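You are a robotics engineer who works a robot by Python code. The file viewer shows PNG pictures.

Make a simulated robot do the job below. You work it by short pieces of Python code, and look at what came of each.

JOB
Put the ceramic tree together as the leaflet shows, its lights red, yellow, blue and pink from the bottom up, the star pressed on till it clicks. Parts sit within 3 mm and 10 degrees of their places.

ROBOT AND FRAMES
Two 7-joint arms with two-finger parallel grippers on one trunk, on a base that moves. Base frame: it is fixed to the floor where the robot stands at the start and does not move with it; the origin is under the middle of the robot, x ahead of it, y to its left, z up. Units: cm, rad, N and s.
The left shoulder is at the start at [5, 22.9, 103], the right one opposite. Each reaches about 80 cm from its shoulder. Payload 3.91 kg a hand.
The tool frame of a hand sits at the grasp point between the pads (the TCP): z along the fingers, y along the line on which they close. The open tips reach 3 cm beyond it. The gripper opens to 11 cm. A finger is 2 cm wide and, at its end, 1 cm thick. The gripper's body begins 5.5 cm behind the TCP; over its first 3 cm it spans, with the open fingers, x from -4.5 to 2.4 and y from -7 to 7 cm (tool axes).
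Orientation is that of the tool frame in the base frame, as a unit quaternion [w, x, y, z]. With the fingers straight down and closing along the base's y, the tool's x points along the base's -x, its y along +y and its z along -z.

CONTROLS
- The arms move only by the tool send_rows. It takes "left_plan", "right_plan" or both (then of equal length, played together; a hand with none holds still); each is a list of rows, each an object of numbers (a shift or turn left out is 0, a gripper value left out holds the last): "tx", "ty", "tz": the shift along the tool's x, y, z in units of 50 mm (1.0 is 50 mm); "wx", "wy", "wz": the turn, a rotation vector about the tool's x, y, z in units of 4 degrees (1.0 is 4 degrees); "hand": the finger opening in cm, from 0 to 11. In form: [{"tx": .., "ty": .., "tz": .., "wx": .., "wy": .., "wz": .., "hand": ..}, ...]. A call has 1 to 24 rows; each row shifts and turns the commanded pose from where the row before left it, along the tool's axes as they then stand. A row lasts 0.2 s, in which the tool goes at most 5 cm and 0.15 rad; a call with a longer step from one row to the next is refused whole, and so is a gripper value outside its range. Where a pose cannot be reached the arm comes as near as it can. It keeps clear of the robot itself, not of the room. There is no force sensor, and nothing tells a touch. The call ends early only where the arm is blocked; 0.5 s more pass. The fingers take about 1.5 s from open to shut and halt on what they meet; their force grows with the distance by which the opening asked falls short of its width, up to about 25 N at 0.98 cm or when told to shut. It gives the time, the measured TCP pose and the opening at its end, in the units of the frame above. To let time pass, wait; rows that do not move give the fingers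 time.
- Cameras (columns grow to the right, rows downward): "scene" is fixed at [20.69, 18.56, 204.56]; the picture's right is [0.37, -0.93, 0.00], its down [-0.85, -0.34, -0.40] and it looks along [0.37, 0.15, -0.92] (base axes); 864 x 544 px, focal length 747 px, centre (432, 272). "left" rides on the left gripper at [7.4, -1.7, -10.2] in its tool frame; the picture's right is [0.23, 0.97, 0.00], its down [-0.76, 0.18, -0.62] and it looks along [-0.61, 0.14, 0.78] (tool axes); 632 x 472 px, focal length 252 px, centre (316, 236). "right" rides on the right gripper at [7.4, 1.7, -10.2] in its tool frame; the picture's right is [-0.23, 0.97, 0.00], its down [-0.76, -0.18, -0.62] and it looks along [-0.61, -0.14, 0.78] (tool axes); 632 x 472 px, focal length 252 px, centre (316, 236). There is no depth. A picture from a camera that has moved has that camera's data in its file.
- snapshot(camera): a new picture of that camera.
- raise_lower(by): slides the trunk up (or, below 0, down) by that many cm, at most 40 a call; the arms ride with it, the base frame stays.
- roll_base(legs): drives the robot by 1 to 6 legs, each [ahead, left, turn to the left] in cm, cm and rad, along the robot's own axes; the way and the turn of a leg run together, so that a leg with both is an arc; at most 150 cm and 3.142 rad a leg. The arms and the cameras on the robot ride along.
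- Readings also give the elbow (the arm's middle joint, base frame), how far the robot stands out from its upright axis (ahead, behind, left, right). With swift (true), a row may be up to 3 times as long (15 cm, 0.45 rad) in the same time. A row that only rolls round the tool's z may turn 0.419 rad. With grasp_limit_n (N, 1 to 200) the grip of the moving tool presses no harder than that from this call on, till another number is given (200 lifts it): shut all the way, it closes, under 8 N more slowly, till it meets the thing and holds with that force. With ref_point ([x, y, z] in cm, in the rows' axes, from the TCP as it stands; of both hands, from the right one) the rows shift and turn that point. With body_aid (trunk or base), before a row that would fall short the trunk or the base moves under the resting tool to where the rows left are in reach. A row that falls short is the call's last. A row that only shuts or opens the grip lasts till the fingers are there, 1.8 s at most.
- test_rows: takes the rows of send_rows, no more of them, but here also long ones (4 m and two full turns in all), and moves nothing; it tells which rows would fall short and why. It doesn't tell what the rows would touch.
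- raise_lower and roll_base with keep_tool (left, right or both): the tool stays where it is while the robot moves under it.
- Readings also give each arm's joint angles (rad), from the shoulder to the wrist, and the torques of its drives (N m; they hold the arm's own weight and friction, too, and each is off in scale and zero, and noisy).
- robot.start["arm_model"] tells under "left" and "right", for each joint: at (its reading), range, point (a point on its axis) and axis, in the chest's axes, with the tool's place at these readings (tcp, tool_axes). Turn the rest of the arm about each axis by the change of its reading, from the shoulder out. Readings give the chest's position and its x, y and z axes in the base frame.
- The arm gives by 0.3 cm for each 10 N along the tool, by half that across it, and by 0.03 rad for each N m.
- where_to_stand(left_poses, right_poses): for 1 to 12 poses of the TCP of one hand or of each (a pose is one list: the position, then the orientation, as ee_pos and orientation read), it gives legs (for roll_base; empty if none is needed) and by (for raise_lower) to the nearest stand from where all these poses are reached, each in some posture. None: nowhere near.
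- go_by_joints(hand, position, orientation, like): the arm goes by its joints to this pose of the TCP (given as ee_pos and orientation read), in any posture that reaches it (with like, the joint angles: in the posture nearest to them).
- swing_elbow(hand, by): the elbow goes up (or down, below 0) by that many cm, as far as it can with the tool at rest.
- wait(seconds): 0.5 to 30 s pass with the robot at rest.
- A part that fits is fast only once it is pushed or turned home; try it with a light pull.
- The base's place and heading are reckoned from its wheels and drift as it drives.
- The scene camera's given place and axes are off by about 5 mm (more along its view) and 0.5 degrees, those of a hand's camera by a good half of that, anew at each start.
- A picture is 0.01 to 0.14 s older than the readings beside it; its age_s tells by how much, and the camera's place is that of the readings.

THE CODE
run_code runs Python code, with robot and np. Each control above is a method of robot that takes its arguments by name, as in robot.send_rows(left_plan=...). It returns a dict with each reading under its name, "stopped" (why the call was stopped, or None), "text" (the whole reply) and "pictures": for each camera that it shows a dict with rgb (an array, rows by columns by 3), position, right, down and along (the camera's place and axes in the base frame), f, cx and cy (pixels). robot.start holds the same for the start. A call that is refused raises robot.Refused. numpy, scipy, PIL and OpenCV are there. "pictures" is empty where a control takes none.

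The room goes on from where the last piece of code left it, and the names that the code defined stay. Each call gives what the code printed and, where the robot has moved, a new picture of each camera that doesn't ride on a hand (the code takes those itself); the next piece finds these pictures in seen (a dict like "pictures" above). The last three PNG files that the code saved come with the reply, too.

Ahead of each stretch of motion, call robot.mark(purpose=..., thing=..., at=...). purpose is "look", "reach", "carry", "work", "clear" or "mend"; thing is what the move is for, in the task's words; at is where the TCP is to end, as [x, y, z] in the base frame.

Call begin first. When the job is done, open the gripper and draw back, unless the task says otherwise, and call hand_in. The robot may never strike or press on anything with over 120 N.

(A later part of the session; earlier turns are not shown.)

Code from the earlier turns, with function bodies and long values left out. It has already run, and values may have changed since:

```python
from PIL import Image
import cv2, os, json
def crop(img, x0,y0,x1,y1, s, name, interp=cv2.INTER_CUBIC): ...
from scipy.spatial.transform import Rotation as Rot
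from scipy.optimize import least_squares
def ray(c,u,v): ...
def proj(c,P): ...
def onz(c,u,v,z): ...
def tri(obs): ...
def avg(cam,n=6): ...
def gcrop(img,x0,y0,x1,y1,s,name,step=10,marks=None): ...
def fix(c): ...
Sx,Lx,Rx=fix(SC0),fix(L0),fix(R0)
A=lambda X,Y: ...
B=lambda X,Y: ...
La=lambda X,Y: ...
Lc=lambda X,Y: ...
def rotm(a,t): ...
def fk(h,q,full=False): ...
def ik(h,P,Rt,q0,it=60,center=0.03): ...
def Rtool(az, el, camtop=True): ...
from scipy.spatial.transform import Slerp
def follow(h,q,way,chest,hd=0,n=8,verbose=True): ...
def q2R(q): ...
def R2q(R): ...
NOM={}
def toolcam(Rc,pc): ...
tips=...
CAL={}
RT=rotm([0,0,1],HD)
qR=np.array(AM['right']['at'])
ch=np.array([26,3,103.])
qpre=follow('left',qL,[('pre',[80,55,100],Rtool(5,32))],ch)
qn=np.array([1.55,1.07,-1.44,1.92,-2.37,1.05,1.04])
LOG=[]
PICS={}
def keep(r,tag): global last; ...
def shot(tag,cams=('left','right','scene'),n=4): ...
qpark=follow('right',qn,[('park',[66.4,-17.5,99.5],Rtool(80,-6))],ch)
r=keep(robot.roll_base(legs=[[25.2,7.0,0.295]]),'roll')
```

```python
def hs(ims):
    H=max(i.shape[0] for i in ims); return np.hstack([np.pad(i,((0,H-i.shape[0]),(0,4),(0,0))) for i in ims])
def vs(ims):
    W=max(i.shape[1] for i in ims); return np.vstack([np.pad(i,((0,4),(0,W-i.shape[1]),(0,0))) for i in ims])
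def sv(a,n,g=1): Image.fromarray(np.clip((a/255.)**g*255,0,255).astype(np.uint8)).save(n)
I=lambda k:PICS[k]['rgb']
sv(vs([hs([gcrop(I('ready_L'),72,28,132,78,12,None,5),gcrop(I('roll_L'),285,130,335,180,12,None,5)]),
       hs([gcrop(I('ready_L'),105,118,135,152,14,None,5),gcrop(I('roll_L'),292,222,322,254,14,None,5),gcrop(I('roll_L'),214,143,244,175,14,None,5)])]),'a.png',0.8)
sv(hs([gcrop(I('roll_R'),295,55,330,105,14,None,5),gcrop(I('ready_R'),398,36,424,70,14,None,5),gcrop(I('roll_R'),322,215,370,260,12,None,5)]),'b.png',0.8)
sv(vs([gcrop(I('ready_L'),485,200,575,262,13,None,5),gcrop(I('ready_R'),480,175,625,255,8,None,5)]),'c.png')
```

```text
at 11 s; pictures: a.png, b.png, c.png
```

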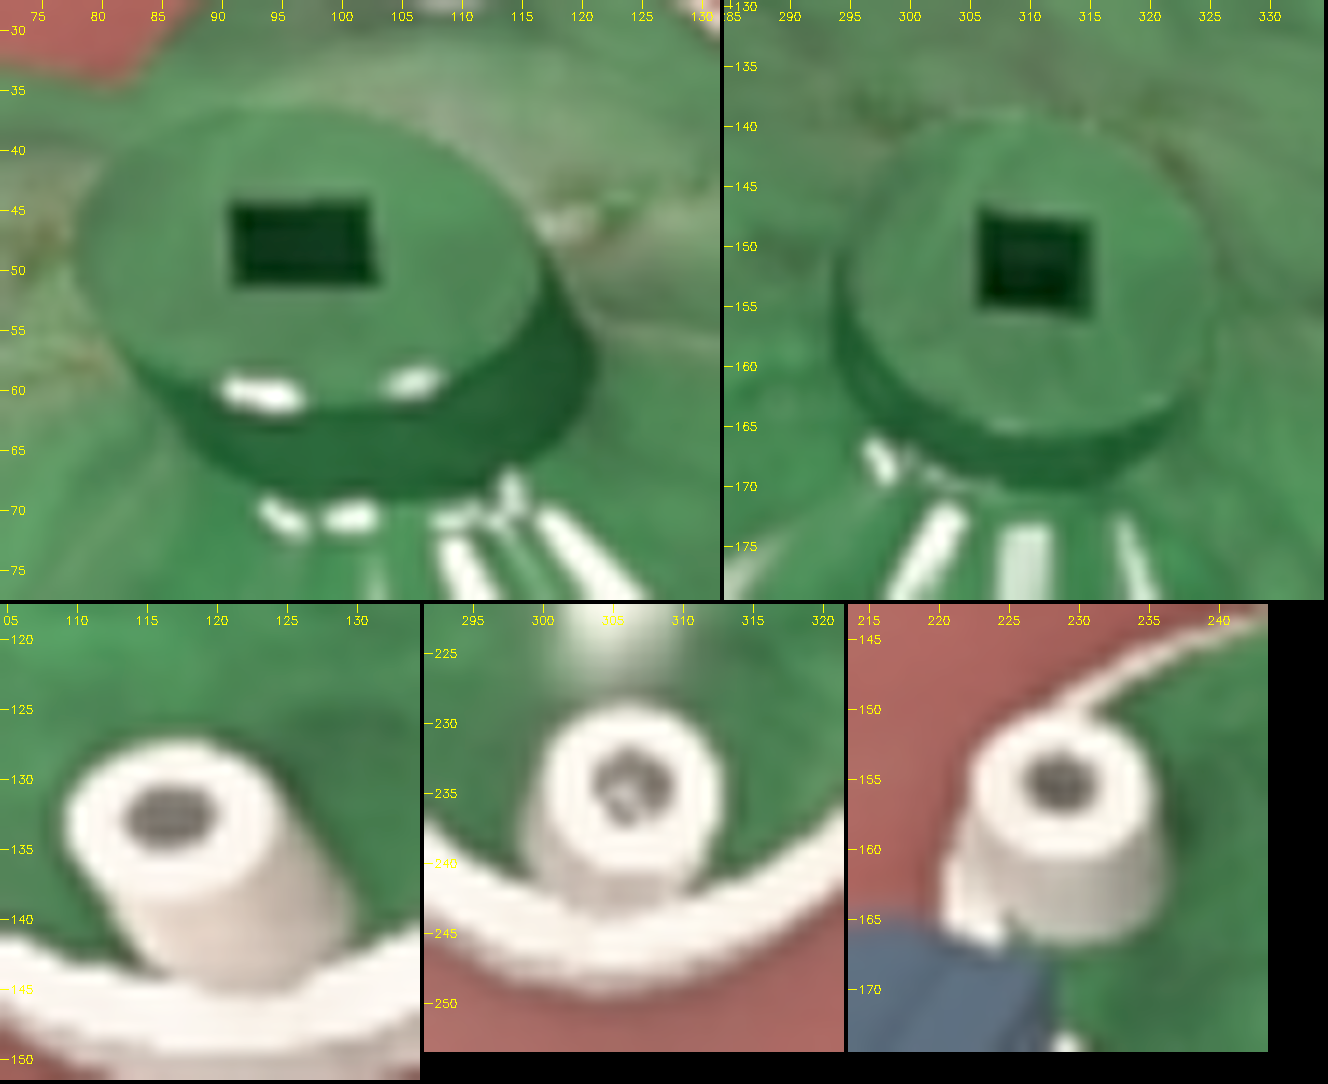

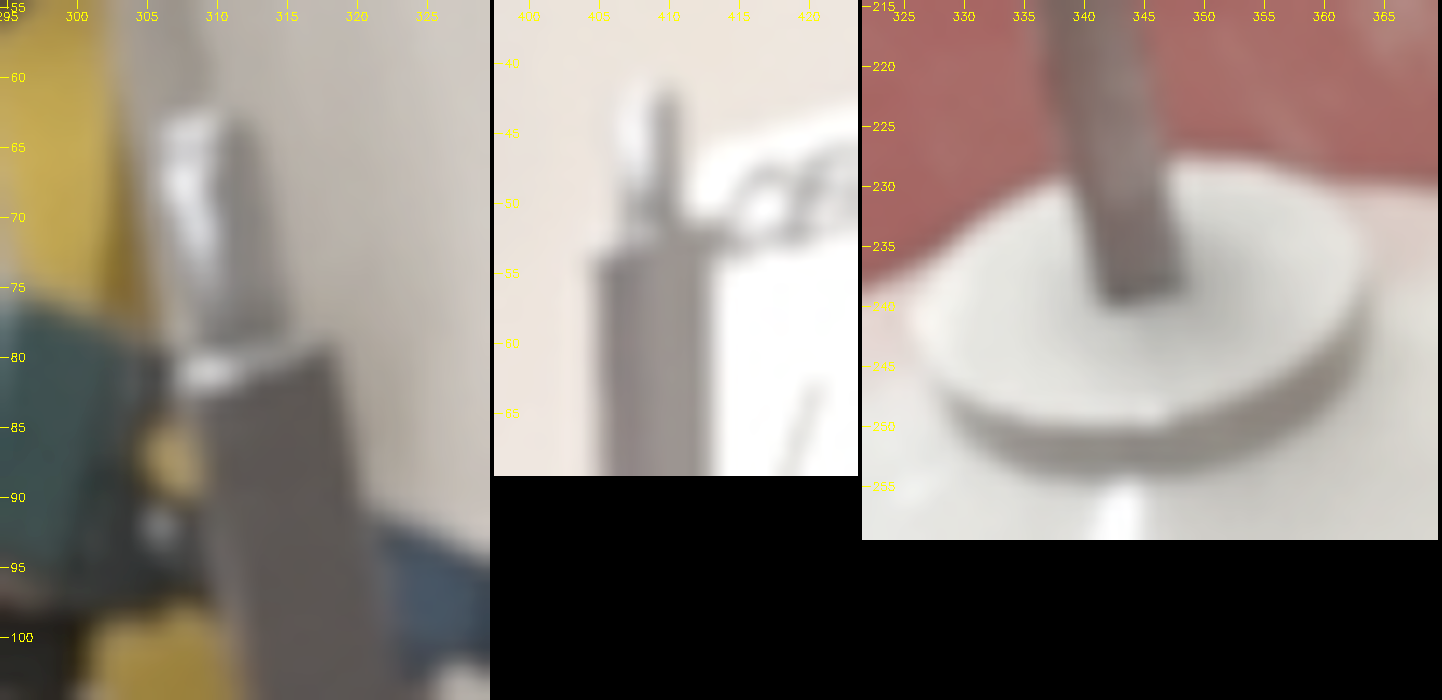

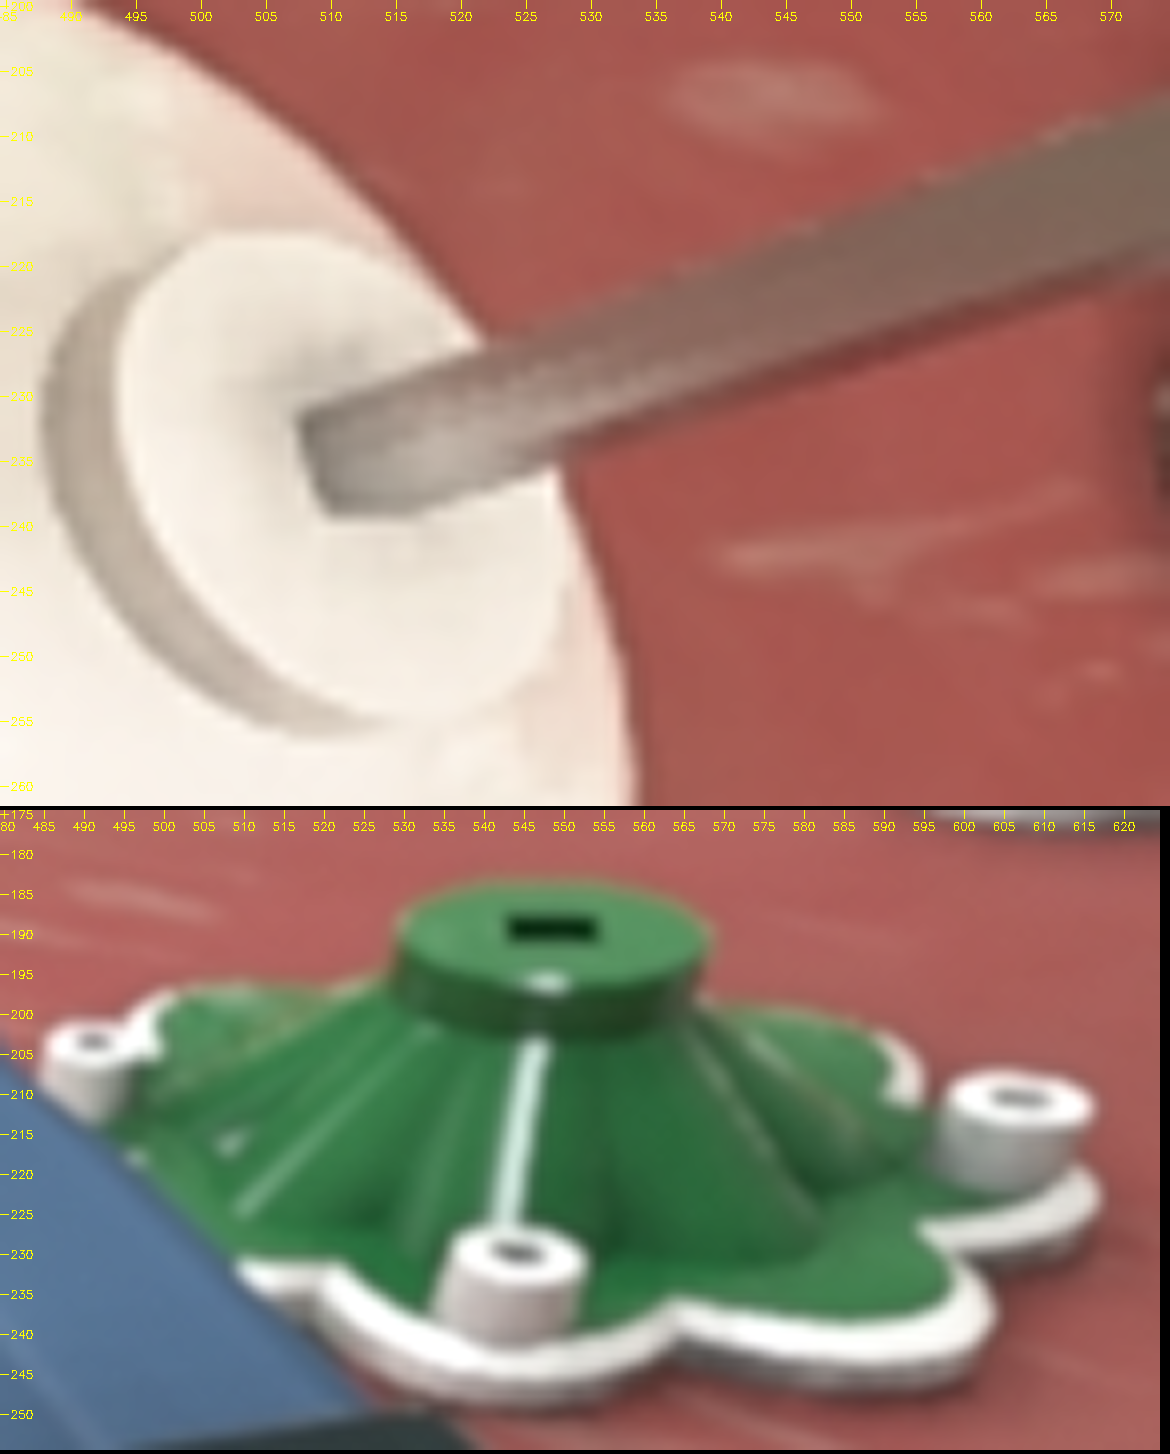

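```python
from scipy.ndimage import map_coordinates, gaussian_filter
from scipy.optimize import minimize
def samp(img,uv):
    uv=np.asarray(uv)
    if img.ndim==2: return map_coordinates(img,[uv[...,1],uv[...,0]],order=1,mode='nearest')
    return np.stack([samp(img[...,i],uv) for i in range(3)],-1)
def circ(c,r,n=32,R=np.eye(3)):
    t=np.arange(n)*2*np.pi/n; return np.array(c)+r*np.stack([np.cos(t),np.sin(t),0*t],1)@R.T
def sq(c,w,yaw,n=6,R=np.eye(3)):
    s=np.linspace(-0.7,0.7,n)*w/2; e=np.stack([np.full(n,w/2),s,0*s],1)
    return np.array(c)+np.vstack([e@rotm([0,0,1],yaw+k*np.pi/2).T for k in range(4)])@R.T
def gray(p,ch=None):
    key='g%s'%ch
    if key not in p:
        g=p['rgb'].astype(np.float32); g=g.mean(2) if ch is None else g[...,ch]
        p[key]=cv2.resize(g,None,fx=4,fy=4,interpolation=cv2.INTER_CUBIC)
    return p[key]
def gs(p,uv,ch=None): return samp(gray(p,ch),(np.asarray(uv)+0.5)*4-0.5)
def det_sock(p,cam,P,rad=3,R=np.eye(3),rh=0.3):
    c=proj(cam,P)[0]
    a=proj(cam,circ(P,rh*0.7,16,R))-c; b=proj(cam,circ(P,rh*1.6,16,R))-c
    def sc(d): 
        B=gs(p,c+d[...,None,:]+b,2); A_=gs(p,c+d[...,None,:]+a,2)
        return B.mean(-1)-A_.mean(-1)-0.5*B.std(-1)
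    g=np.arange(-rad,rad+.01,0.25);D=np.stack(np.meshgrid(g,g),-1).reshape(-1,2);s=sc(D);d=D[s.argmax()]
    # refine: centroid of darkness inside the white ring
    ring=proj(cam,circ(P,rh*1.55,24,R))-c
    for it in range(3):
        rr=np.linspace(0.05,1,12)[:,None,None];pts=c+d+ring[None]*rr
        v=gs(p,pts,2);top=np.percentile(v[-2:],50);lo=np.percentile(v,12)
        w=np.clip((top-v)/(max(top-lo,1))-0.25,0,0.4)*rr[...,0]
        if w.sum()>0: d=(pts*w[...,None]).sum((0,1))/w.sum()-c
    return c+d,s.max()
def det_hole(p,cam,P,yaw,rad=3,R=np.eye(3),w0=1.2):
    c=proj(cam,P)[0]
    px=np.linalg.norm(proj(cam,P+np.array(cam['right']))[0]-c); e=0.7/px
    def sc(d,yw=yaw,w=w0):
        a=proj(cam,sq(P,w-2*e,yw,6,R))-c; b=proj(cam,sq(P,w+2*e,yw,6,R))-c
        return np.log(gs(p,c+d[...,None,:]+b,1).clip(0)+30).mean(-1)-np.log(gs(p,c+d[...,None,:]+a,1).clip(0)+30).mean(-1)
    g=np.arange(-rad,rad+.01,0.5);D=np.stack(np.meshgrid(g,g),-1).reshape(-1,2);d=D[sc(D).argmax()]
    o=minimize(lambda x:-sc(x[:2],yaw+x[2]*0.1,w0+x[3]*0.1),[*d,0,0],method='Nelder-Mead',options=dict(initial_simplex=np.array([*d,0,0])+np.vstack([np.zeros(4),0.4*np.eye(4)])))
    return c+o.x[:2],-o.fun,yaw+o.x[2]*0.1,w0+o.x[3]*0.1
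def montage(items,name,r=10,s=6,cols=10):
    ims=[]
    for k,lab,uv,pred in items:
        img=np.pad(PICS[k]['rgb'],((r+2,r+2),(r+2,r+2),(0,0)));x,y=int(round(uv[0])),int(round(uv[1]))
        c=cv2.resize(img[y+2:y+2*r+3,x+2:x+2*r+3],None,fx=s,fy=s,interpolation=cv2.INTER_CUBIC).copy()
        for m,col in ((pred,(255,0,255)),(uv,(0,255,255))):
            if m is None: continue
            cv2.circle(c,(int(((m[0]-x+r+.5)*s-.5)*16),int(((m[1]-y+r+.5)*s-.5)*16)),24,col,-1,cv2.LINE_AA,4)
        cv2.putText(c,k+' '+lab,(1,10),0,0.36,(255,255,0),1); ims.append(c)
    sv(vs([hs(ims[i:i+cols]) for i in range(0,len(ims),cols)]),name)
# tier models: x,y,yaw of sockets, socket radius
TI={'t1':[74.8,81.93,np.radians(29.2),10.36],'t2':[100.18,4.88,np.radians(45.0),8.32],'t3':[73.2,-2.25,np.radians(46.8),6.3],'t4':[65.97,47.86,np.radians(66.6),4.43]}
HOFF={'t1':0,'t2':np.pi/4,'t3':0,'t4':np.pi/4}
ZS,ZH=82.6,85.45
def tier_pts(t,zs,zh):
    x,y,a,r=t
    return np.array([[x+r*np.cos(a+k*np.pi/2),y+r*np.sin(a+k*np.pi/2),zs] for k in range(4)]+[[x,y,zh]])
def cam_from(h,p,R,cal=None):
    Rc,pc=cal or CAL[h]; return toolcam(R@Rc,p+R@pc)
def getcam(k):
    p=PICS[k]
    if p['cam']=='scene': return p
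    h=p['cam'];return cam_from(h,np.array(p['state'][h+'_ee_pos']),q2R(p['state'][h+'_orientation']))
OBS={};items=[]
vis={'s_S':{t:range(5) for t in TI},'ready_L':{'t1':range(5),'t4':range(5),'t2':[1,2,3,4],'t3':[2]},'roll_L':{'t1':range(5)},'s_L':{'t4':[1],'t3':[1,2,4]},'s_R':{'t4':[1,2,4]},'ready_R':{'t3':[1,2,3,4]}}
for k,d in vis.items():
    cam=getcam(k)
    for t,ii in d.items():
        Ps=tier_pts(TI[t],ZS,ZH)
        for i in ii:
            pr=proj(cam,Ps[i])[0]
            if not(0<pr[0]<PICS[k]['rgb'].shape[1] and 0<pr[1]<470):continue
            rad=2 if k=='s_S' else 7
            if i<4: uv,s=det_sock(PICS[k],cam,Ps[i],rad)
            else:
                uv,s,yw,w=det_hole(PICS[k],cam,Ps[i],TI[t][2]+HOFF[t],rad);print(k,t,'hole yaw-sock',np.degrees(yw-TI[t][2]).round(1),'w',round(w,2))
            OBS[(k,t,i)]=uv;items.append((k,f'{t}.{i}',uv,pr))
montage(items,'a.png')
```

```text
s_S t1 hole yaw-sock -0.8 w 1.11
s_S t2 hole yaw-sock 43.6 w 1.19
s_S t3 hole yaw-sock -0.7 w 1.2
s_S t4 hole yaw-sock 45.1 w 1.15
ready_L t1 hole yaw-sock -0.6 w 1.15
ready_L t4 hole yaw-sock 44.5 w 1.13
ready_L t2 hole yaw-sock 43.7 w 1.01
roll_L t1 hole yaw-sock 2.2 w 1.12
s_L t3 hole yaw-sock 2.5 w 1.12
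s_R t4 hole yaw-sock 48.4 w 1.02
ready_R t3 hole yaw-sock -0.2 w 1.07
at 11 s; pictures: a.png
```

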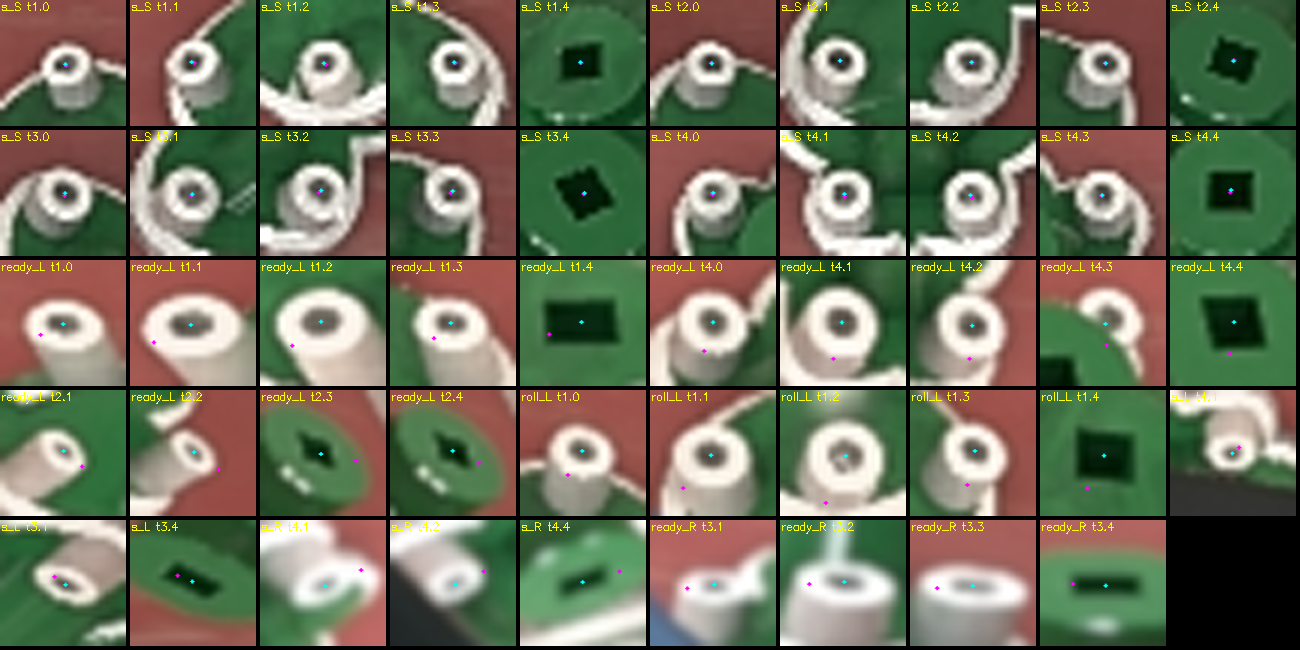

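```python
for kk in (('ready_L','t4',3),('ready_L','t2',3)): OBS.pop(kk)
CMDP={('ready','left'):(np.array([54,52,100.]),Rtool(5,32)),('ready','right'):(np.array([40.4,-20.5,99.5]),Rtool(80,-6))}
def toolpose(k):
    p=PICS[k];h=p['cam'];s=p['state']
    P=np.array(s[h+'_ee_pos'],float);R=q2R(s[h+'_orientation'])
    # second sample: the camera pose in the picture
    Rc=Rot.from_matrix(np.stack([p['right'],p['down'],p['along']],1)).as_matrix()
    R2=Rc@NOM0[h][0].T;P2=p['position']-R2@NOM0[h][1]
    w=0.3
    P=P*(1-w)+P2*w;R=Rot.from_rotvec(w*Rot.from_matrix(R2@R.T).as_rotvec()).as_matrix()@R
    if p.get('cmd') is not None:
        Pc,Rc=p['cmd'];w=0.3
        P=P*(1-w)+Pc*w;R=Rot.from_rotvec(w*Rot.from_matrix(Rc@R.T).as_rotvec()).as_matrix()@R
    return P,R
NOM0={'left':(NOM['left'][0],np.array([7.35,-1.75,-10.25])),'right':(NOM['right'][0],np.array([7.3,1.72,-10.25]))}
PICS['ready_L']['cmd']=CMDP[('ready','left')];PICS['ready_R']['cmd']=CMDP[('ready','right')]
PRE={'s_L','s_R','ready_L','ready_R'}
PAR={};PRI={}
def addp(n,v,sig=None):
    PAR[n]=np.array(v,float).ravel().copy()
    if sig is not None: PRI[n]=(PAR[n].copy(),np.array(sig,float))
addp('scene',np.zeros(6),[.5,.5,.8,.009,.009,.009]);addp('left',np.zeros(6),[.3]*3+[.005]*3);addp('right',np.zeros(6),[.3]*3+[.005]*3)
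addp('pre',np.zeros(3),[.5,.5,.01]);addp('fw',[0.92,3.0],[.1,.06])
for t in TI: addp(t,TI[t])
addp('z',[ZS,ZH]);addp('pole',[65.9,23.65,0.3,1.08],[5,5,.2,.2])
FREE={}  # free points: name -> list of (pic,uv,sig)
EDGE=[]  # pole edges (pic, z, side, uv)
RV=lambda v:Rot.from_rotvec(v).as_matrix()
def mount(h,P=None):
    P=P or PAR;return RV(P[h][3:])@NOM0[h][0],NOM0[h][1]+P[h][:3]
TP={}
def tool_of(k,P=None):
    P=P or PAR
    if k not in TP:TP[k]=toolpose(k)
    p,R=TP[k]
    if 'd_'+k in P: d=P['d_'+k];p=p+d[:3];R=RV(d[3:])@R
    if k in PRE: Q=rotm([0,0,1],P['pre'][2]);p=Q@p+[*P['pre'][:2],0];R=Q@R
    return p,R
def camof(k,P=None):
    P=P or PAR;p=PICS[k]
    if p['cam']=='scene':
        R=RV(P['scene'][3:])@RS0;return dict(position=Sx['position']+P['scene'][:3],right=R[:,0],down=R[:,1],along=R[:,2],f=747.3,cx=431.5,cy=271.5)
    return cam_from(p['cam'],*tool_of(k,P),mount(p['cam'],P))
RS0=Rot.from_matrix(np.stack([Sx['right'],Sx['down'],Sx['along']],1)).as_matrix()
def pole_sil(cam,pl,side):
    c=np.array([[pl[0]+pl[3]/np.sqrt(2)*np.cos(pl[2]+np.pi/4+k*np.pi/2),pl[1]+pl[3]/np.sqrt(2)*np.sin(pl[2]+np.pi/4+k*np.pi/2)] for k in range(4)])
    d=pl[:2]-cam['position'][:2];cr=d[0]*(c[:,1]-cam['position'][1])-d[1]*(c[:,0]-cam['position'][0])
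    return c[(cr*side).argmax()]
EXTRA=[]
def residuals(P,detail=False):
    out=[];cams={}
    def C(k):
        if k not in cams:cams[k]=camof(k,P)
        return cams[k]
    tp={t:tier_pts(P[t],*P['z']) for t in TI}
    for (k,t,i),uv in OBS.items(): out.append(((k,t,i),(proj(C(k),tp[t][i])[0]-uv)/(0.2 if k[-1]=='S' else 0.3)))
    for n,ob in FREE.items():
        for k,uv,s in ob: out.append(((k,n),(proj(C(k),P['p_'+n])[0]-uv)/s))
    for k,z,side,uv,s in EDGE:
        c=pole_sil(C(k),P['pole'],side);a,b=proj(C(k),[[*c,z-1],[*c,z+1]]);t=(b-a)/np.linalg.norm(b-a)
        out.append(((k,'edge',z,side),[(t[0]*(uv[1]-a[1])-t[1]*(uv[0]-a[0]))/s]))
    for h in tips:
        c=toolcam(*mount(h,P))
        for s,uv in tips[h]: out.append(((h,'tip',s),(proj(c,[s[0]*P['fw'][0],s[1]*5.5,P['fw'][1]])[0]-uv)/0.5))
    for f in EXTRA: out+=f(P,C)
    for n,(v,s) in PRI.items(): out.append((('prior',n),(P[n]-v)/s))
    return out if detail else np.concatenate([np.ravel(o[1]) for o in out])
def solve(names=None,show=2.0):
    global COV,IDX
    ks={k for k,_,_ in OBS}|{o[0] for ob in FREE.values() for o in ob}|{e[0] for e in EDGE}|set(USED)
    for k in ks:
        if PICS[k]['cam']!='scene' and 'd_'+k not in PAR: addp('d_'+k,np.zeros(6),[.06]*3+[.002]*3)
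    names=names or list(PAR);sz=np.cumsum([0]+[len(PAR[n]) for n in names])
    def un(x):
        P=dict(PAR);P.update({n:x[sz[i]:sz[i+1]] for i,n in enumerate(names)});return P
    o=least_squares(lambda x:residuals(un(x)),np.concatenate([PAR[n] for n in names]),loss='soft_l1',f_scale=2,x_scale='jac',max_nfev=12)
    PAR.update({n:v.copy() for n,v in un(o.x).items()})
    COV=np.linalg.pinv(o.jac.T@o.jac);sd=np.sqrt(np.diag(COV));IDX={n:slice(sz[i],sz[i+1]) for i,n in enumerate(names)}
    print('rms',np.sqrt(np.mean(o.fun**2)).round(2))
    for n in names:
        if not n.startswith('d_'): print(n,PAR[n],'+-',sd[IDX[n]])
    for n,r in residuals(PAR,True):
        if np.abs(r).max()>show: print('  big',n,np.round(r,1))
    for h in ('left','right'): CAL[h]=mount(h)
USED=[]
def addfree(n,ob):
    FREE[n]=[(k,np.array(uv,float),s) for k,uv,s in ob]; addp('p_'+n,tri([(camof(k),*uv) for k,uv,s in ob])[0])
H2=lambda X,Y:((X+.5)/2-.5,(Y+.5)/2-.5)
addfree('bnr',[('s_S',A(776,1248),.5),('s_L',La(434,176),.5)])
addfree('bnl',[('s_S',A(69,1192),.5),('s_L',La(1196,134),.7)])
addfree('bfr',[('s_S',A(836,850),.5),('s_L',La(440,486),.5),('ready_L',H2(534,417),.7)])
addfree('bfl',[('s_S',A(165,797),.5),('ready_L',H2(74,415),.7)])
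addfree('boss',[('s_S',(502.9,318.3),.4),('ready_L',(511,236.3),.6),('roll_R',(344.6,238.7),.5)])
solve()
```

```text
rms 1.63
scene [ 0.057  0.001 -0.074 -0.    -0.    -0.   ] +- [0.365 0.332 0.287 0.002 0.003 0.003]
left [ 0.242 -0.388 -0.402 -0.     0.002  0.001] +- [0.041 0.039 0.123 0.002 0.002 0.002]
right [-0.024  0.139  0.209  0.001  0.    -0.005] +- [0.051 0.044 0.133 0.002 0.003 0.002]
pre [-0.327  0.12   0.002] +- [0.325 0.224 0.003]
fw [0.921 2.531] +- [0.014 0.115]
t1 [74.918 81.954  0.511 10.346] +- [0.376 0.092 0.003 0.031]
t2 [100.254   4.889   0.783   8.304] +- [0.372 0.211 0.004 0.03 ]
t3 [73.333 -2.277  0.82   6.311] +- [0.341 0.19  0.004 0.02 ]
t4 [66.097 47.861  1.159  4.411] +- [0.33  0.11  0.005 0.017]
z [82.58  85.362] +- [0.087 0.086]
pole [65.9  23.65  0.3   1.08] +- [5.  5.  0.2 0.2]
p_bnr [47.471 52.591 82.217] +- [0.364 0.172 0.391]
p_bnl [40.334 75.815 82.33 ] +- [0.361 0.282 0.419]
p_bfr [61.508 56.922 82.352] +- [0.361 0.13  0.258]
p_bfl [54.993 82.044 79.97 ] +- [0.464 1.289 1.503]
p_boss [66.181 23.546 84.763] +- [0.336 0.167 0.149]
  big ('ready_L', 't2', 1) [-4.3  0.4]
  big ('ready_L', 't2', 2) [-5.   0.5]
  big ('ready_L', 't2', 4) [-4.7  1.7]
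  big ('s_S', 'bfl') [-8.1 -1.1]
  big ('s_S', 'boss') [2.2 0.3]
  big ('ready_L', 'boss') [-3.4 -0.8]
  big ('roll_R', 'boss') [-9.7 -0.3]
  big ('left', 'tip', (-1, -1)) [-1.   2.4]
  big ('right', 'tip', (1, -1)) [-2.8 -0. ]
  big ('right', 'tip', (-1, -1)) [-2.8 -0.8]
  big ('prior', 'fw') [ 0.  -7.8]
  big ('prior', 'd_ready_R') [-1.2  1.5  0.2  0.6  0.4  2.8]
  big ('prior', 'd_ready_L') [-3.1 -0.8  1.3 -1.9 -1.1 -2.8]
  big ('prior', 'd_roll_L') [-9.2 -0.2 -0.1  0.   2.4 -0. ]
at 11 s; pictures: none, as the robot has not moved
```

```python
def solve(names=None,show=2.0,iters=6,quiet=False):
    global COV,IDX
    ks={k for k,_,_ in OBS}|{o[0] for ob in FREE.values() for o in ob}|{e[0] for e in EDGE}|set(USED)
    for k in ks:
        if PICS[k]['cam']!='scene' and 'd_'+k not in PAR: addp('d_'+k,np.zeros(6),[.06]*3+[.002]*3)
    names=names or list(PAR);sz=np.cumsum([0]+[len(PAR[n]) for n in names])
    def un(x):
        P=dict(PAR);P.update({n:x[sz[i]:sz[i+1]] for i,n in enumerate(names)});return P
    x=np.concatenate([PAR[n] for n in names])
    for it in range(iters):
        r=residuals(un(x));J=np.stack([(residuals(un(x+1e-5*e))-r)/1e-5 for e in np.eye(len(x))],1)
        w=np.ones(len(r));
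        for j in range(8):
            dx=np.linalg.solve((J.T*w)@J+1e-6*np.eye(len(x)),-(J.T*w)@r);w=1/np.maximum(np.abs(r+J@dx)/2.5,1)
        x=x+dx
        if np.abs(dx).max()<2e-3:break
    PAR.update({n:v.copy() for n,v in un(x).items()})
    COV=np.linalg.inv((J.T*w)@J+1e-6*np.eye(len(x)));sd=np.sqrt(np.diag(COV));IDX={n:slice(sz[i],sz[i+1]) for i,n in enumerate(names)}
    print('rms',np.sqrt(np.mean(residuals(PAR)**2)).round(2),'it',it)
    for n in names:
        if not n.startswith('d_') and not quiet: print(n,PAR[n],'+-',sd[IDX[n]])
    for n,r in residuals(PAR,True):
        if np.abs(r).max()>show: print('  big',n,np.round(r,1))
    for h in ('left','right'): CAL[h]=mount(h)
solve()
```

```text
rms 0.39 it 2
scene [ 0.478 -0.117 -0.283  0.    -0.004 -0.   ] +- [0.289 0.303 0.222 0.002 0.002 0.002]
left [ 0.276 -0.439 -0.082 -0.003 -0.     0.001] +- [0.034 0.031 0.064 0.002 0.002 0.001]
right [ 0.055  0.097  0.487 -0.002 -0.001 -0.002] +- [0.039 0.037 0.067 0.002 0.003 0.002]
pre [0.271 0.044 0.   ] +- [0.149 0.176 0.002]
fw [0.922 2.918] +- [0.012 0.051]
t1 [75.971 82.063  0.51  10.405] +- [0.096 0.084 0.002 0.025]
t2 [101.416   4.731   0.784   8.346] +- [0.172 0.14  0.003 0.025]
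t3 [74.368 -2.413  0.817  6.342] +- [0.157 0.136 0.003 0.018]
t4 [67.133 47.858  1.158  4.427] +- [0.082 0.089 0.004 0.015]
z [82.268 85.054] +- [0.065 0.065]
pole [65.9  23.65  0.3   1.08] +- [5.  5.  0.2 0.2]
p_bnr [48.709 52.772 81.173] +- [0.168 0.149 0.35 ]
p_bnl [41.275 75.94  81.82 ] +- [0.139 0.263 0.391]
p_bfr [62.643 57.006 81.85 ] +- [0.152 0.116 0.244]
p_bfl [55.605 80.329 81.709] +- [0.126 0.256 0.316]
p_boss [67.036 23.603 84.792] +- [0.1   0.114 0.09 ]
at 11 s; pictures: none, as the robot has not moved
```

```python
PAR['pole'][:2]=PAR['p_boss'][:2]
def edge_along(p,uv,n,rad=2.5,t=None,L=3):
    if 'rgbf' not in p: p['rgbf']=cv2.resize(p['rgb'].astype(np.float32),None,fx=4,fy=4,interpolation=cv2.INTER_CUBIC)
    s=np.arange(-rad-1,rad+1.01,0.125);t=np.array([-n[1],n[0]]) if t is None else t
    pts=uv+s[None,:,None]*n+np.linspace(-L,L,2*int(L)+1)[:,None,None]*t
    v=samp(p['rgbf'],(pts+.5)*4-.5).mean(0)
    g=np.linalg.norm(v[8:]-v[:-8],axis=1);s=s[4:-4];ok=np.abs(s)<=rad;i=np.where(ok,g,0).argmax()
    w=np.clip(g-0.6*g[i],0,None)*(np.abs(s-s[i])<1.2)
    return uv+n*(w@s/w.sum()),g[i]
def pole_edges(k,zs,rad=2,sig=0.35,sides=(-1,1),minc=10):
    global EDGE
    EDGE=[e for e in EDGE if e[0]!=k];cam=camof(k);m=[]
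    for z in zs:
        for side in sides:
            c=pole_sil(cam,PAR['pole'],side);a,b,u=proj(cam,[[*c,z-1],[*c,z+1],[*c,z]]);t=(b-a)/np.linalg.norm(b-a)
            if not(4<u[0]<PICS[k]['rgb'].shape[1]-4 and 4<u[1]<468):continue
            uv,g=edge_along(PICS[k],u,np.array([-t[1],t[0]]),rad)
            if g>minc: EDGE.append((k,z,side,uv,sig));m.append(uv)
    return m
def polelines(k,z0=84.8,z1=104.8):
    cam=camof(k);pl=PAR['pole'];return np.vstack([proj(cam,circ([pl[0],pl[1],z],pl[3]/np.sqrt(2),4,rotm([0,0,1],pl[2]+np.pi/4))) for z in (z0,z1)])
for it in range(2):
    ms={'s_S':pole_edges('s_S',[87,89,91,93,95,99,101,103],1.5),'ready_L':pole_edges('ready_L',[86,87,88.5,90,91,92,93,94],2),
    'roll_R':pole_edges('roll_R',[87,89,91,93,95,97,99,101],2),'ready_R':pole_edges('ready_R',[87,89,91,93,95,97,99,101,103],2)}
    solve(quiet=it==0)
mk=lambda k:[(*u,(0,255,255)) for u in ms[k]]+[(*u,(255,0,255)) for u in polelines(k)]
sv(hs([gcrop(I('s_S'),490,255,530,330,10,None,10,mk('s_S')),gcrop(I('roll_R'),295,55,360,250,5,None,10,mk('roll_R')),gcrop(I('ready_R'),395,36,430,170,7,None,10,mk('ready_R'))]),'a.png')
gcrop(I('ready_L'),490,175,632,250,9,'b.png',10,mk('ready_L'))
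cam=camof('roll_R')
for uv in ((309,63),(312,80)):
    o,d=ray(cam,*uv);t=((PAR['pole'][:2]-o[:2])@d[:2])/(d[:2]@d[:2]);print(o+t*d)
print(np.degrees(PAR['pole'][2]))
```

```text
rms 0.67 it 2
  big ('s_S', 'edge', 87, -1) [2.5]
  big ('s_S', 'edge', 101, 1) [2.1]
  big ('ready_L', 'edge', 87, -1) [-4.5]
  big ('roll_R', 'edge', 93, -1) [4.4]
rms 0.81 it 1
scene [ 0.444 -0.008 -0.311  0.    -0.004 -0.001] +- [0.284 0.247 0.188 0.001 0.002 0.002]
left [ 0.279 -0.443 -0.077 -0.003 -0.001  0.001] +- [0.033 0.03  0.063 0.002 0.002 0.001]
right [ 0.051  0.103  0.482 -0.002 -0.001 -0.001] +- [0.037 0.034 0.066 0.002 0.002 0.001]
pre [ 0.189  0.093 -0.   ] +- [0.122 0.168 0.002]
fw [0.922 2.918] +- [0.012 0.05 ]
t1 [75.942 82.039  0.509 10.397] +- [0.093 0.082 0.002 0.024]
t2 [101.299   4.72    0.783   8.342] +- [0.12  0.132 0.003 0.023]
t3 [74.259 -2.393  0.816  6.339] +- [0.11  0.127 0.003 0.017]
t4 [67.076 47.864  1.157  4.425] +- [0.064 0.088 0.004 0.015]
z [82.273 85.059] +- [0.064 0.064]
pole [67.069 23.668  0.237  1.082] +- [0.075 0.111 0.016 0.011]
p_bnr [48.667 52.797 81.175] +- [0.162 0.146 0.348]
p_bnl [41.256 75.961 81.833] +- [0.137 0.261 0.39 ]
p_bfr [62.594 57.012 81.866] +- [0.146 0.115 0.243]
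p_bfl [55.584 80.326 81.725] +- [0.125 0.254 0.315]
p_boss [66.987 23.616 84.782] +- [0.088 0.111 0.088]
  big ('s_S', 'edge', 87, -1) [2.6]
  big ('s_S', 'edge', 101, 1) [2.1]
  big ('ready_L', 'edge', 87, -1) [-5.9]
  big ('ready_L', 'edge', 88.5, -1) [-5.9]
  big ('roll_R', 'edge', 93, -1) [4.3]
[ 67.009  23.659 107.022]
[ 66.965  23.652 105.498]
13.599095983358794
at 11 s; pictures: a.png, b.png
```

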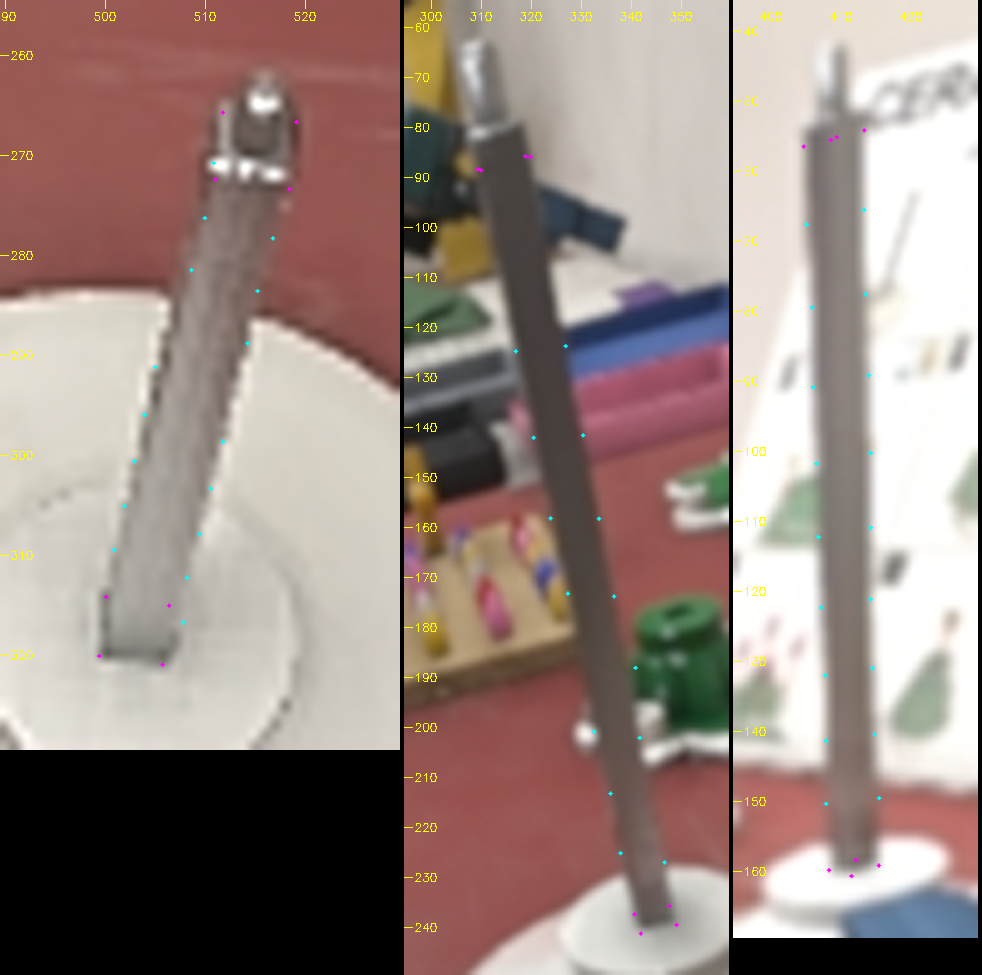

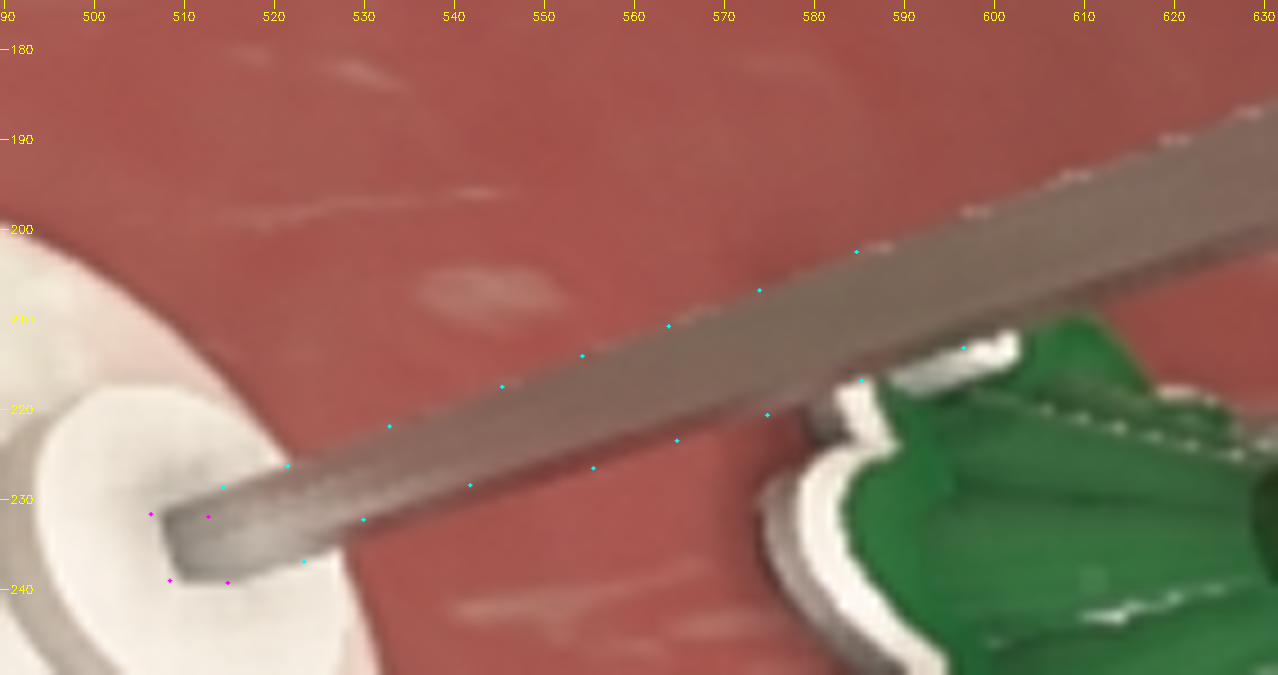

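```python
def pole_strip(k,z0,z1,n=120,half=1.2):
    cam=camof(k);pl=PAR['pole'];d=pl[:2]-cam['position'][:2];az=np.arctan2(d[1],d[0]);rt=np.array([np.sin(az),-np.cos(az),0])
    s=np.linspace(-half,half,241);zs=np.linspace(z1,z0,n)
    P=np.array([pl[0],pl[1],0])+s[None,:,None]*rt+zs[:,None,None]*np.array([0,0,1.])
    p=PICS[k]
    if 'rgbf' not in p: p['rgbf']=cv2.resize(p['rgb'].astype(np.float32),None,fx=4,fy=4,interpolation=cv2.INTER_CUBIC)
    v=samp(p['rgbf'],(proj(cam,P.reshape(-1,3)).reshape(n,-1,2)+.5)*4-.5)
    return s,v,np.degrees(az)
def show_strips(lst,name):
    ims=[]
    for k,z0,z1 in lst:
        s,v,az=pole_strip(k,z0,z1);m=v.mean(0)
        g=np.linalg.norm(m[4:]-m[:-4],axis=1);pk=[(round(s[i+2],2),round(g[i],1)) for i in range(1,len(g)-1) if g[i]>g[i-1] and g[i]>=g[i+1] and g[i]>0.08*g.max()]
        print(k,'az',round(az,1),[(float(a),float(b)) for a,b in pk])
        pl=np.full((260,241,3),255,np.uint8)
        for c in range(3): cv2.polylines(pl,[np.stack([np.arange(241),259-m[:,c]],1).astype(np.int32)],False,tuple(255*(np.arange(3)==c).astype(float)*0.8),1)
        ims.append(cv2.resize(np.vstack([v.clip(0,255).astype(np.uint8),np.tile(m[None],(30,1,1)).clip(0,255).astype(np.uint8),pl]),None,fx=1.4,fy=1.6))
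    sv(hs(ims),name)
show_strips([('ready_L',94.5,97),('ready_L',88.5,92),('ready_R',92,103),('roll_R',98,104)],'a.png')
```

```text
ready_L az -59.5 [(-0.75, 9.399999618530273), (-0.63, 5.699999809265137), (-0.48, 1.0), (0.19, 1.600000023841858), (0.41, 10.100000381469727), (0.68, 7.099999904632568), (0.94, 4.300000190734863)]
ready_L az -59.5 [(-0.66, 5.099999904632568), (0.08, 1.399999976158142), (0.41, 11.5), (0.7, 10.199999809265137)]
ready_R az 64.1 [(-0.74, 20.600000381469727), (0.72, 22.200000762939453)]
roll_R az 98.9 [(-1.02, 4.199999809265137), (-0.58, 17.200000762939453), (0.56, 15.0)]
at 11 s; pictures: a.png
```

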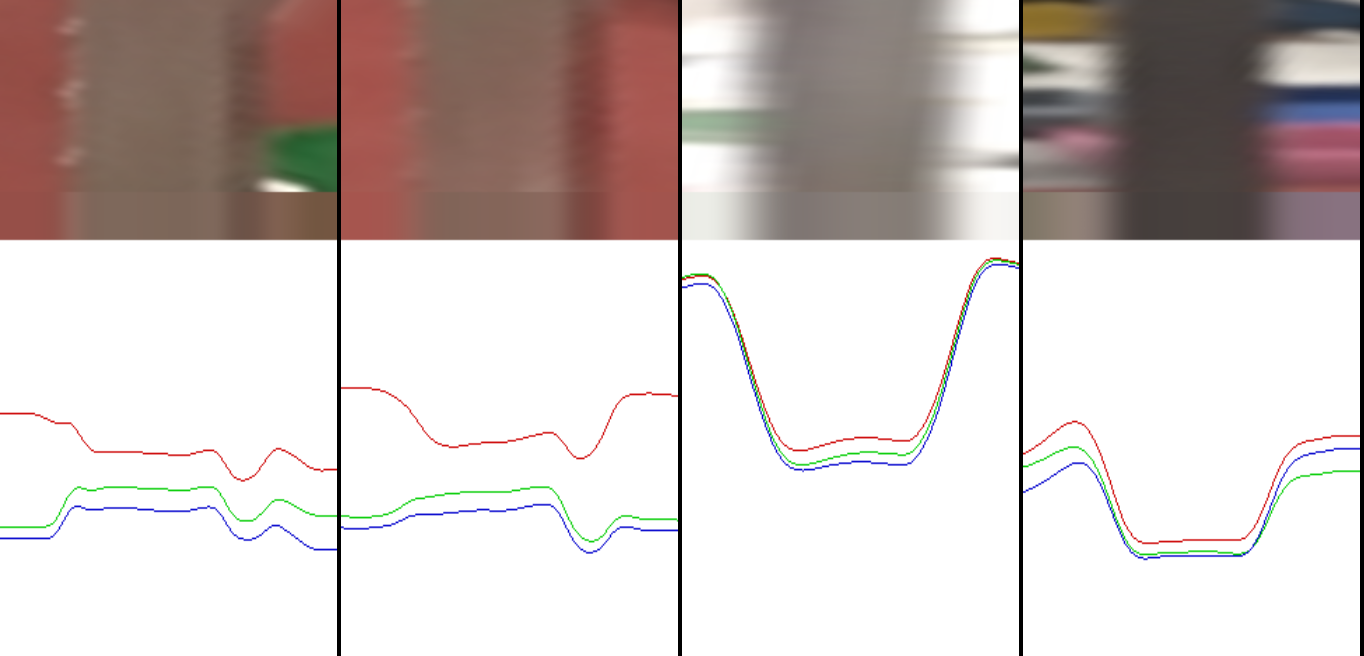

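```python
def hubm(k,t,r,zs,n=24):
    cam=camof(k);return [(*u,c) for z,c in zip(zs,[(0,255,255),(255,0,255),(255,255,0)]) for u in proj(cam,circ([*PAR[t][:2],z],r,n))]
zs=[85.06,83.9]
sv(vs([hs([gcrop(I('ready_L'),72,28,132,78,11,None,5,hubm('ready_L','t1',1.9,zs)),gcrop(I('roll_L'),285,130,335,180,11,None,5,hubm('roll_L','t1',1.9,zs))]),
 hs([gcrop(I('ready_R'),520,175,580,215,11,None,5,hubm('ready_R','t3',1.9,zs)),gcrop(I('ready_L'),322,165,372,215,11,None,5,hubm('ready_L','t4',1.9,zs))])]),'a.png',0.8)
```

```text
at 11 s; pictures: a.png
```

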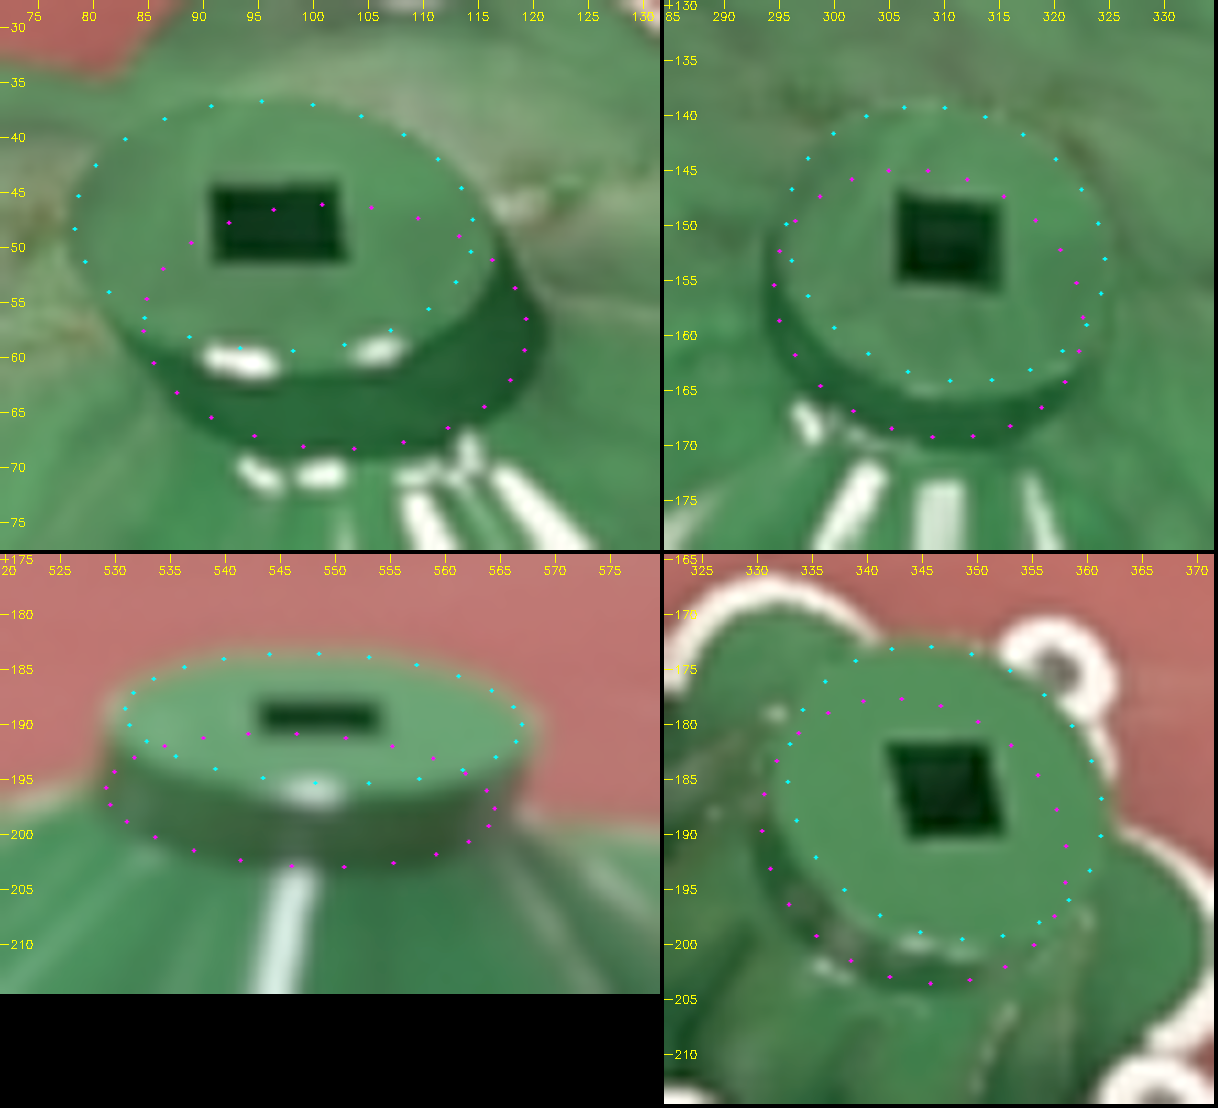

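```python
CMD={'left':tool_of('roll_L'),'right':tool_of('roll_R')}
def densify(start,way,blend):
    # way: list of dict(p,R,v (cm/s limit on the segment that ends here),hand,b)
    P=[start[0]]+[np.array(w['p'],float) for w in way];Rs=[start[1]]+[w['R'] for w in way]
    n=len(way);rv=[Rot.from_matrix(Rs[i+1]@Rs[i].T).as_rotvec() for i in range(n)]
    Ls=[max(np.linalg.norm(P[i+1]-P[i]),np.linalg.norm(rv[i])*30,1e-3) for i in range(n)];S=np.r_[0,np.cumsum(Ls)]
    bl=[0]+[min(way[i].get('b',blend),0.5*Ls[i],0.5*Ls[i+1]) for i in range(n-1)]+[0]
    s=np.linspace(0,S[-1],600)
    def ramp(x,b): return np.maximum(x,0) if b<1e-6 else np.where(x<-b,0,np.where(x>b,x,(x+b)**2/(4*b)))
    F=[(ramp(s-S[i],bl[i])-ramp(s-S[i+1],bl[i+1]))/Ls[i] for i in range(n)]
    pos=P[0]+sum(F[i][:,None]*(P[i+1]-P[i]) for i in range(n))
    R=Rot.from_matrix(np.tile(Rs[0],(600,1,1)))
    for i in range(n): R=Rot.from_rotvec(F[i][:,None]*rv[i])*R
    seg=np.clip(np.searchsorted(S,s,side='left')-1,0,n-1)
    return pos,R,seg
def plan(h,way,blend=4,acc=40,start=None,wmax=0.7):
    start=start or CMD[h]
    pos,R,seg=densify(start,way,blend)
    ds=np.maximum(np.maximum(np.linalg.norm(np.diff(pos,axis=0),axis=1),(R[1:]*R[:-1].inv()).magnitude()*23/wmax),1e-7)
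    v=np.array([min(way[i].get('v',23),23) for i in seg],float);v[0]=v[-1]=0
    for i in range(1,len(v)): v[i]=min(v[i],np.sqrt(v[i-1]**2+2*acc*ds[i-1]))
    for i in range(len(v)-2,-1,-1): v[i]=min(v[i],np.sqrt(v[i+1]**2+2*acc*ds[i]))
    t=np.r_[0,np.cumsum(2*ds/(v[1:]+v[:-1]+1e-9))];N=max(1,int(np.ceil(t[-1]/0.2)))
    tt=np.linspace(0,t[-1],N+1);ix=np.interp(tt,t,np.arange(600))
    Pn=np.stack([np.interp(ix,np.arange(600),pos[:,j]) for j in range(3)],1);Rn=Slerp(np.arange(600),R)(np.clip(ix,0,599)).as_matrix()
    rows=[];done=set()
    for i in range(N):
        d=Rn[i].T@(Pn[i+1]-Pn[i])/5;w=Rot.from_matrix(Rn[i].T@Rn[i+1]).as_rotvec()/np.radians(4)
        row=dict(zip(('tx','ty','tz','wx','wy','wz'),[round(float(a),5) for a in (*d,*w)]))
        for j in range(seg[int(min(ix[i+1],599))]+1):
            if j not in done and way[j].get('hand') is not None: row['hand']=float(way[j]['hand']);done.add(j)
        rows.append(row)
    return rows,(Pn[-1],Rn[-1]),Pn
def W(p,R,**k): return dict(p=np.array(p,float),R=R,**k)
def brief(r,hs_):
    for h in hs_:
        p=np.array(r[h+'_ee_pos']);R=q2R(r[h+'_orientation'])
        print(f"t={r['clock']} {h} pos {p} off {(p-CMD[h][0]).round(2)} rot {Rot.from_matrix(R@CMD[h][1].T).as_rotvec().round(3)} w {r[h+'_width']} q {np.round(r[h+'_joint angles'],2)} elbow {r[h+'_elbow']} chestz {r['chest position'][2]}", 'STOPPED '+str(r['stopped']) if r['stopped'] else '')
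def go(left=None,right=None,tag='',gain=0.3,test=True,extra=None,pl={},**kw):
    plans={};ends={}
    for h,w in (('left',left),('right',right)):
        if w: plans[h],ends[h],_=plan(h,w,**pl)
    if extra:
        for h in plans: plans[h]=plans[h]+extra
    N=max(len(p) for p in plans.values())
    for h in plans: plans[h]=plans[h]+[{'tx':0}]*(N-len(plans[h]))
    for i in range(0,N,24):
        a={h+'_plan':plans[h][i:i+24] for h in plans}
        if test:
            t=robot.test_rows(**a)['text']
            if not t.startswith(OKTXT): print('TEST:',t)
            if not t.startswith(OKTXT) and test!='warn': raise RuntimeError('rows fall short')
        r=keep(robot.send_rows(**a,**kw),tag)
        if r['stopped']:
            print('STOPPED',r['stopped']);print(r['text'])
            for h in plans: CMD[h]=(np.array(r[h+'_ee_pos']),q2R(r[h+'_orientation']))
            raise RuntimeError('stopped')
    for h in plans: CMD[h]=ends[h]
    print(N,'rows',end=' ');brief(r,plans)
    for h in plans:
        p=np.array(r[h+'_ee_pos']);R=q2R(r[h+'_orientation']);c=CMD[h]
        CMD[h]=(c[0]+gain*(p-c[0]),RV(gain*Rot.from_matrix(R@c[1].T).as_rotvec())@c[1])
    return r
def shot(tag,cams=('left','right','scene'),n=4,free=True):
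    for c in cams:
        p=fix(avg(c,n)); p['state']=LOG[-1][1]; p['cam']=c
        if c!='scene' and free: p['cmd']=CMD[c]
        PICS[tag+'_'+c[0].upper()]=p
def mark(purpose,thing,at): robot.mark(purpose=purpose,thing=thing,at=[round(float(x),2) for x in at])
EL=32
def hub_grasp(xy,az,el=EL,ztop=None,beyond=0.3,depth=0.94):
    R=Rtool(az,el);ztop=PAR['z'][1] if ztop is None else ztop
    corner=np.array([xy[0]+beyond*np.cos(np.radians(az)),xy[1]+beyond*np.sin(np.radians(az)),ztop-depth])
    return corner-R@np.array([-0.92,0,2.92]),R
Pg,Rg=hub_grasp(PAR['t1'][:2],22)
fw=np.array([np.cos(np.radians(22)),np.sin(np.radians(22)),0])
Ppre=Pg-2.0*fw+[0,0,2.6]
rows,_,Pn=plan('left',[W(Ppre,Rg,hand=6.5)]);print(Pg,len(rows));print(robot.test_rows(left_plan=rows))
```

```text
[74.376 81.407 86.446] 7
{'stopped': None, 'text': 'every row is in reach', 'every row is in reach': '', 'pictures': {}}
at 11 s; pictures: scene
```

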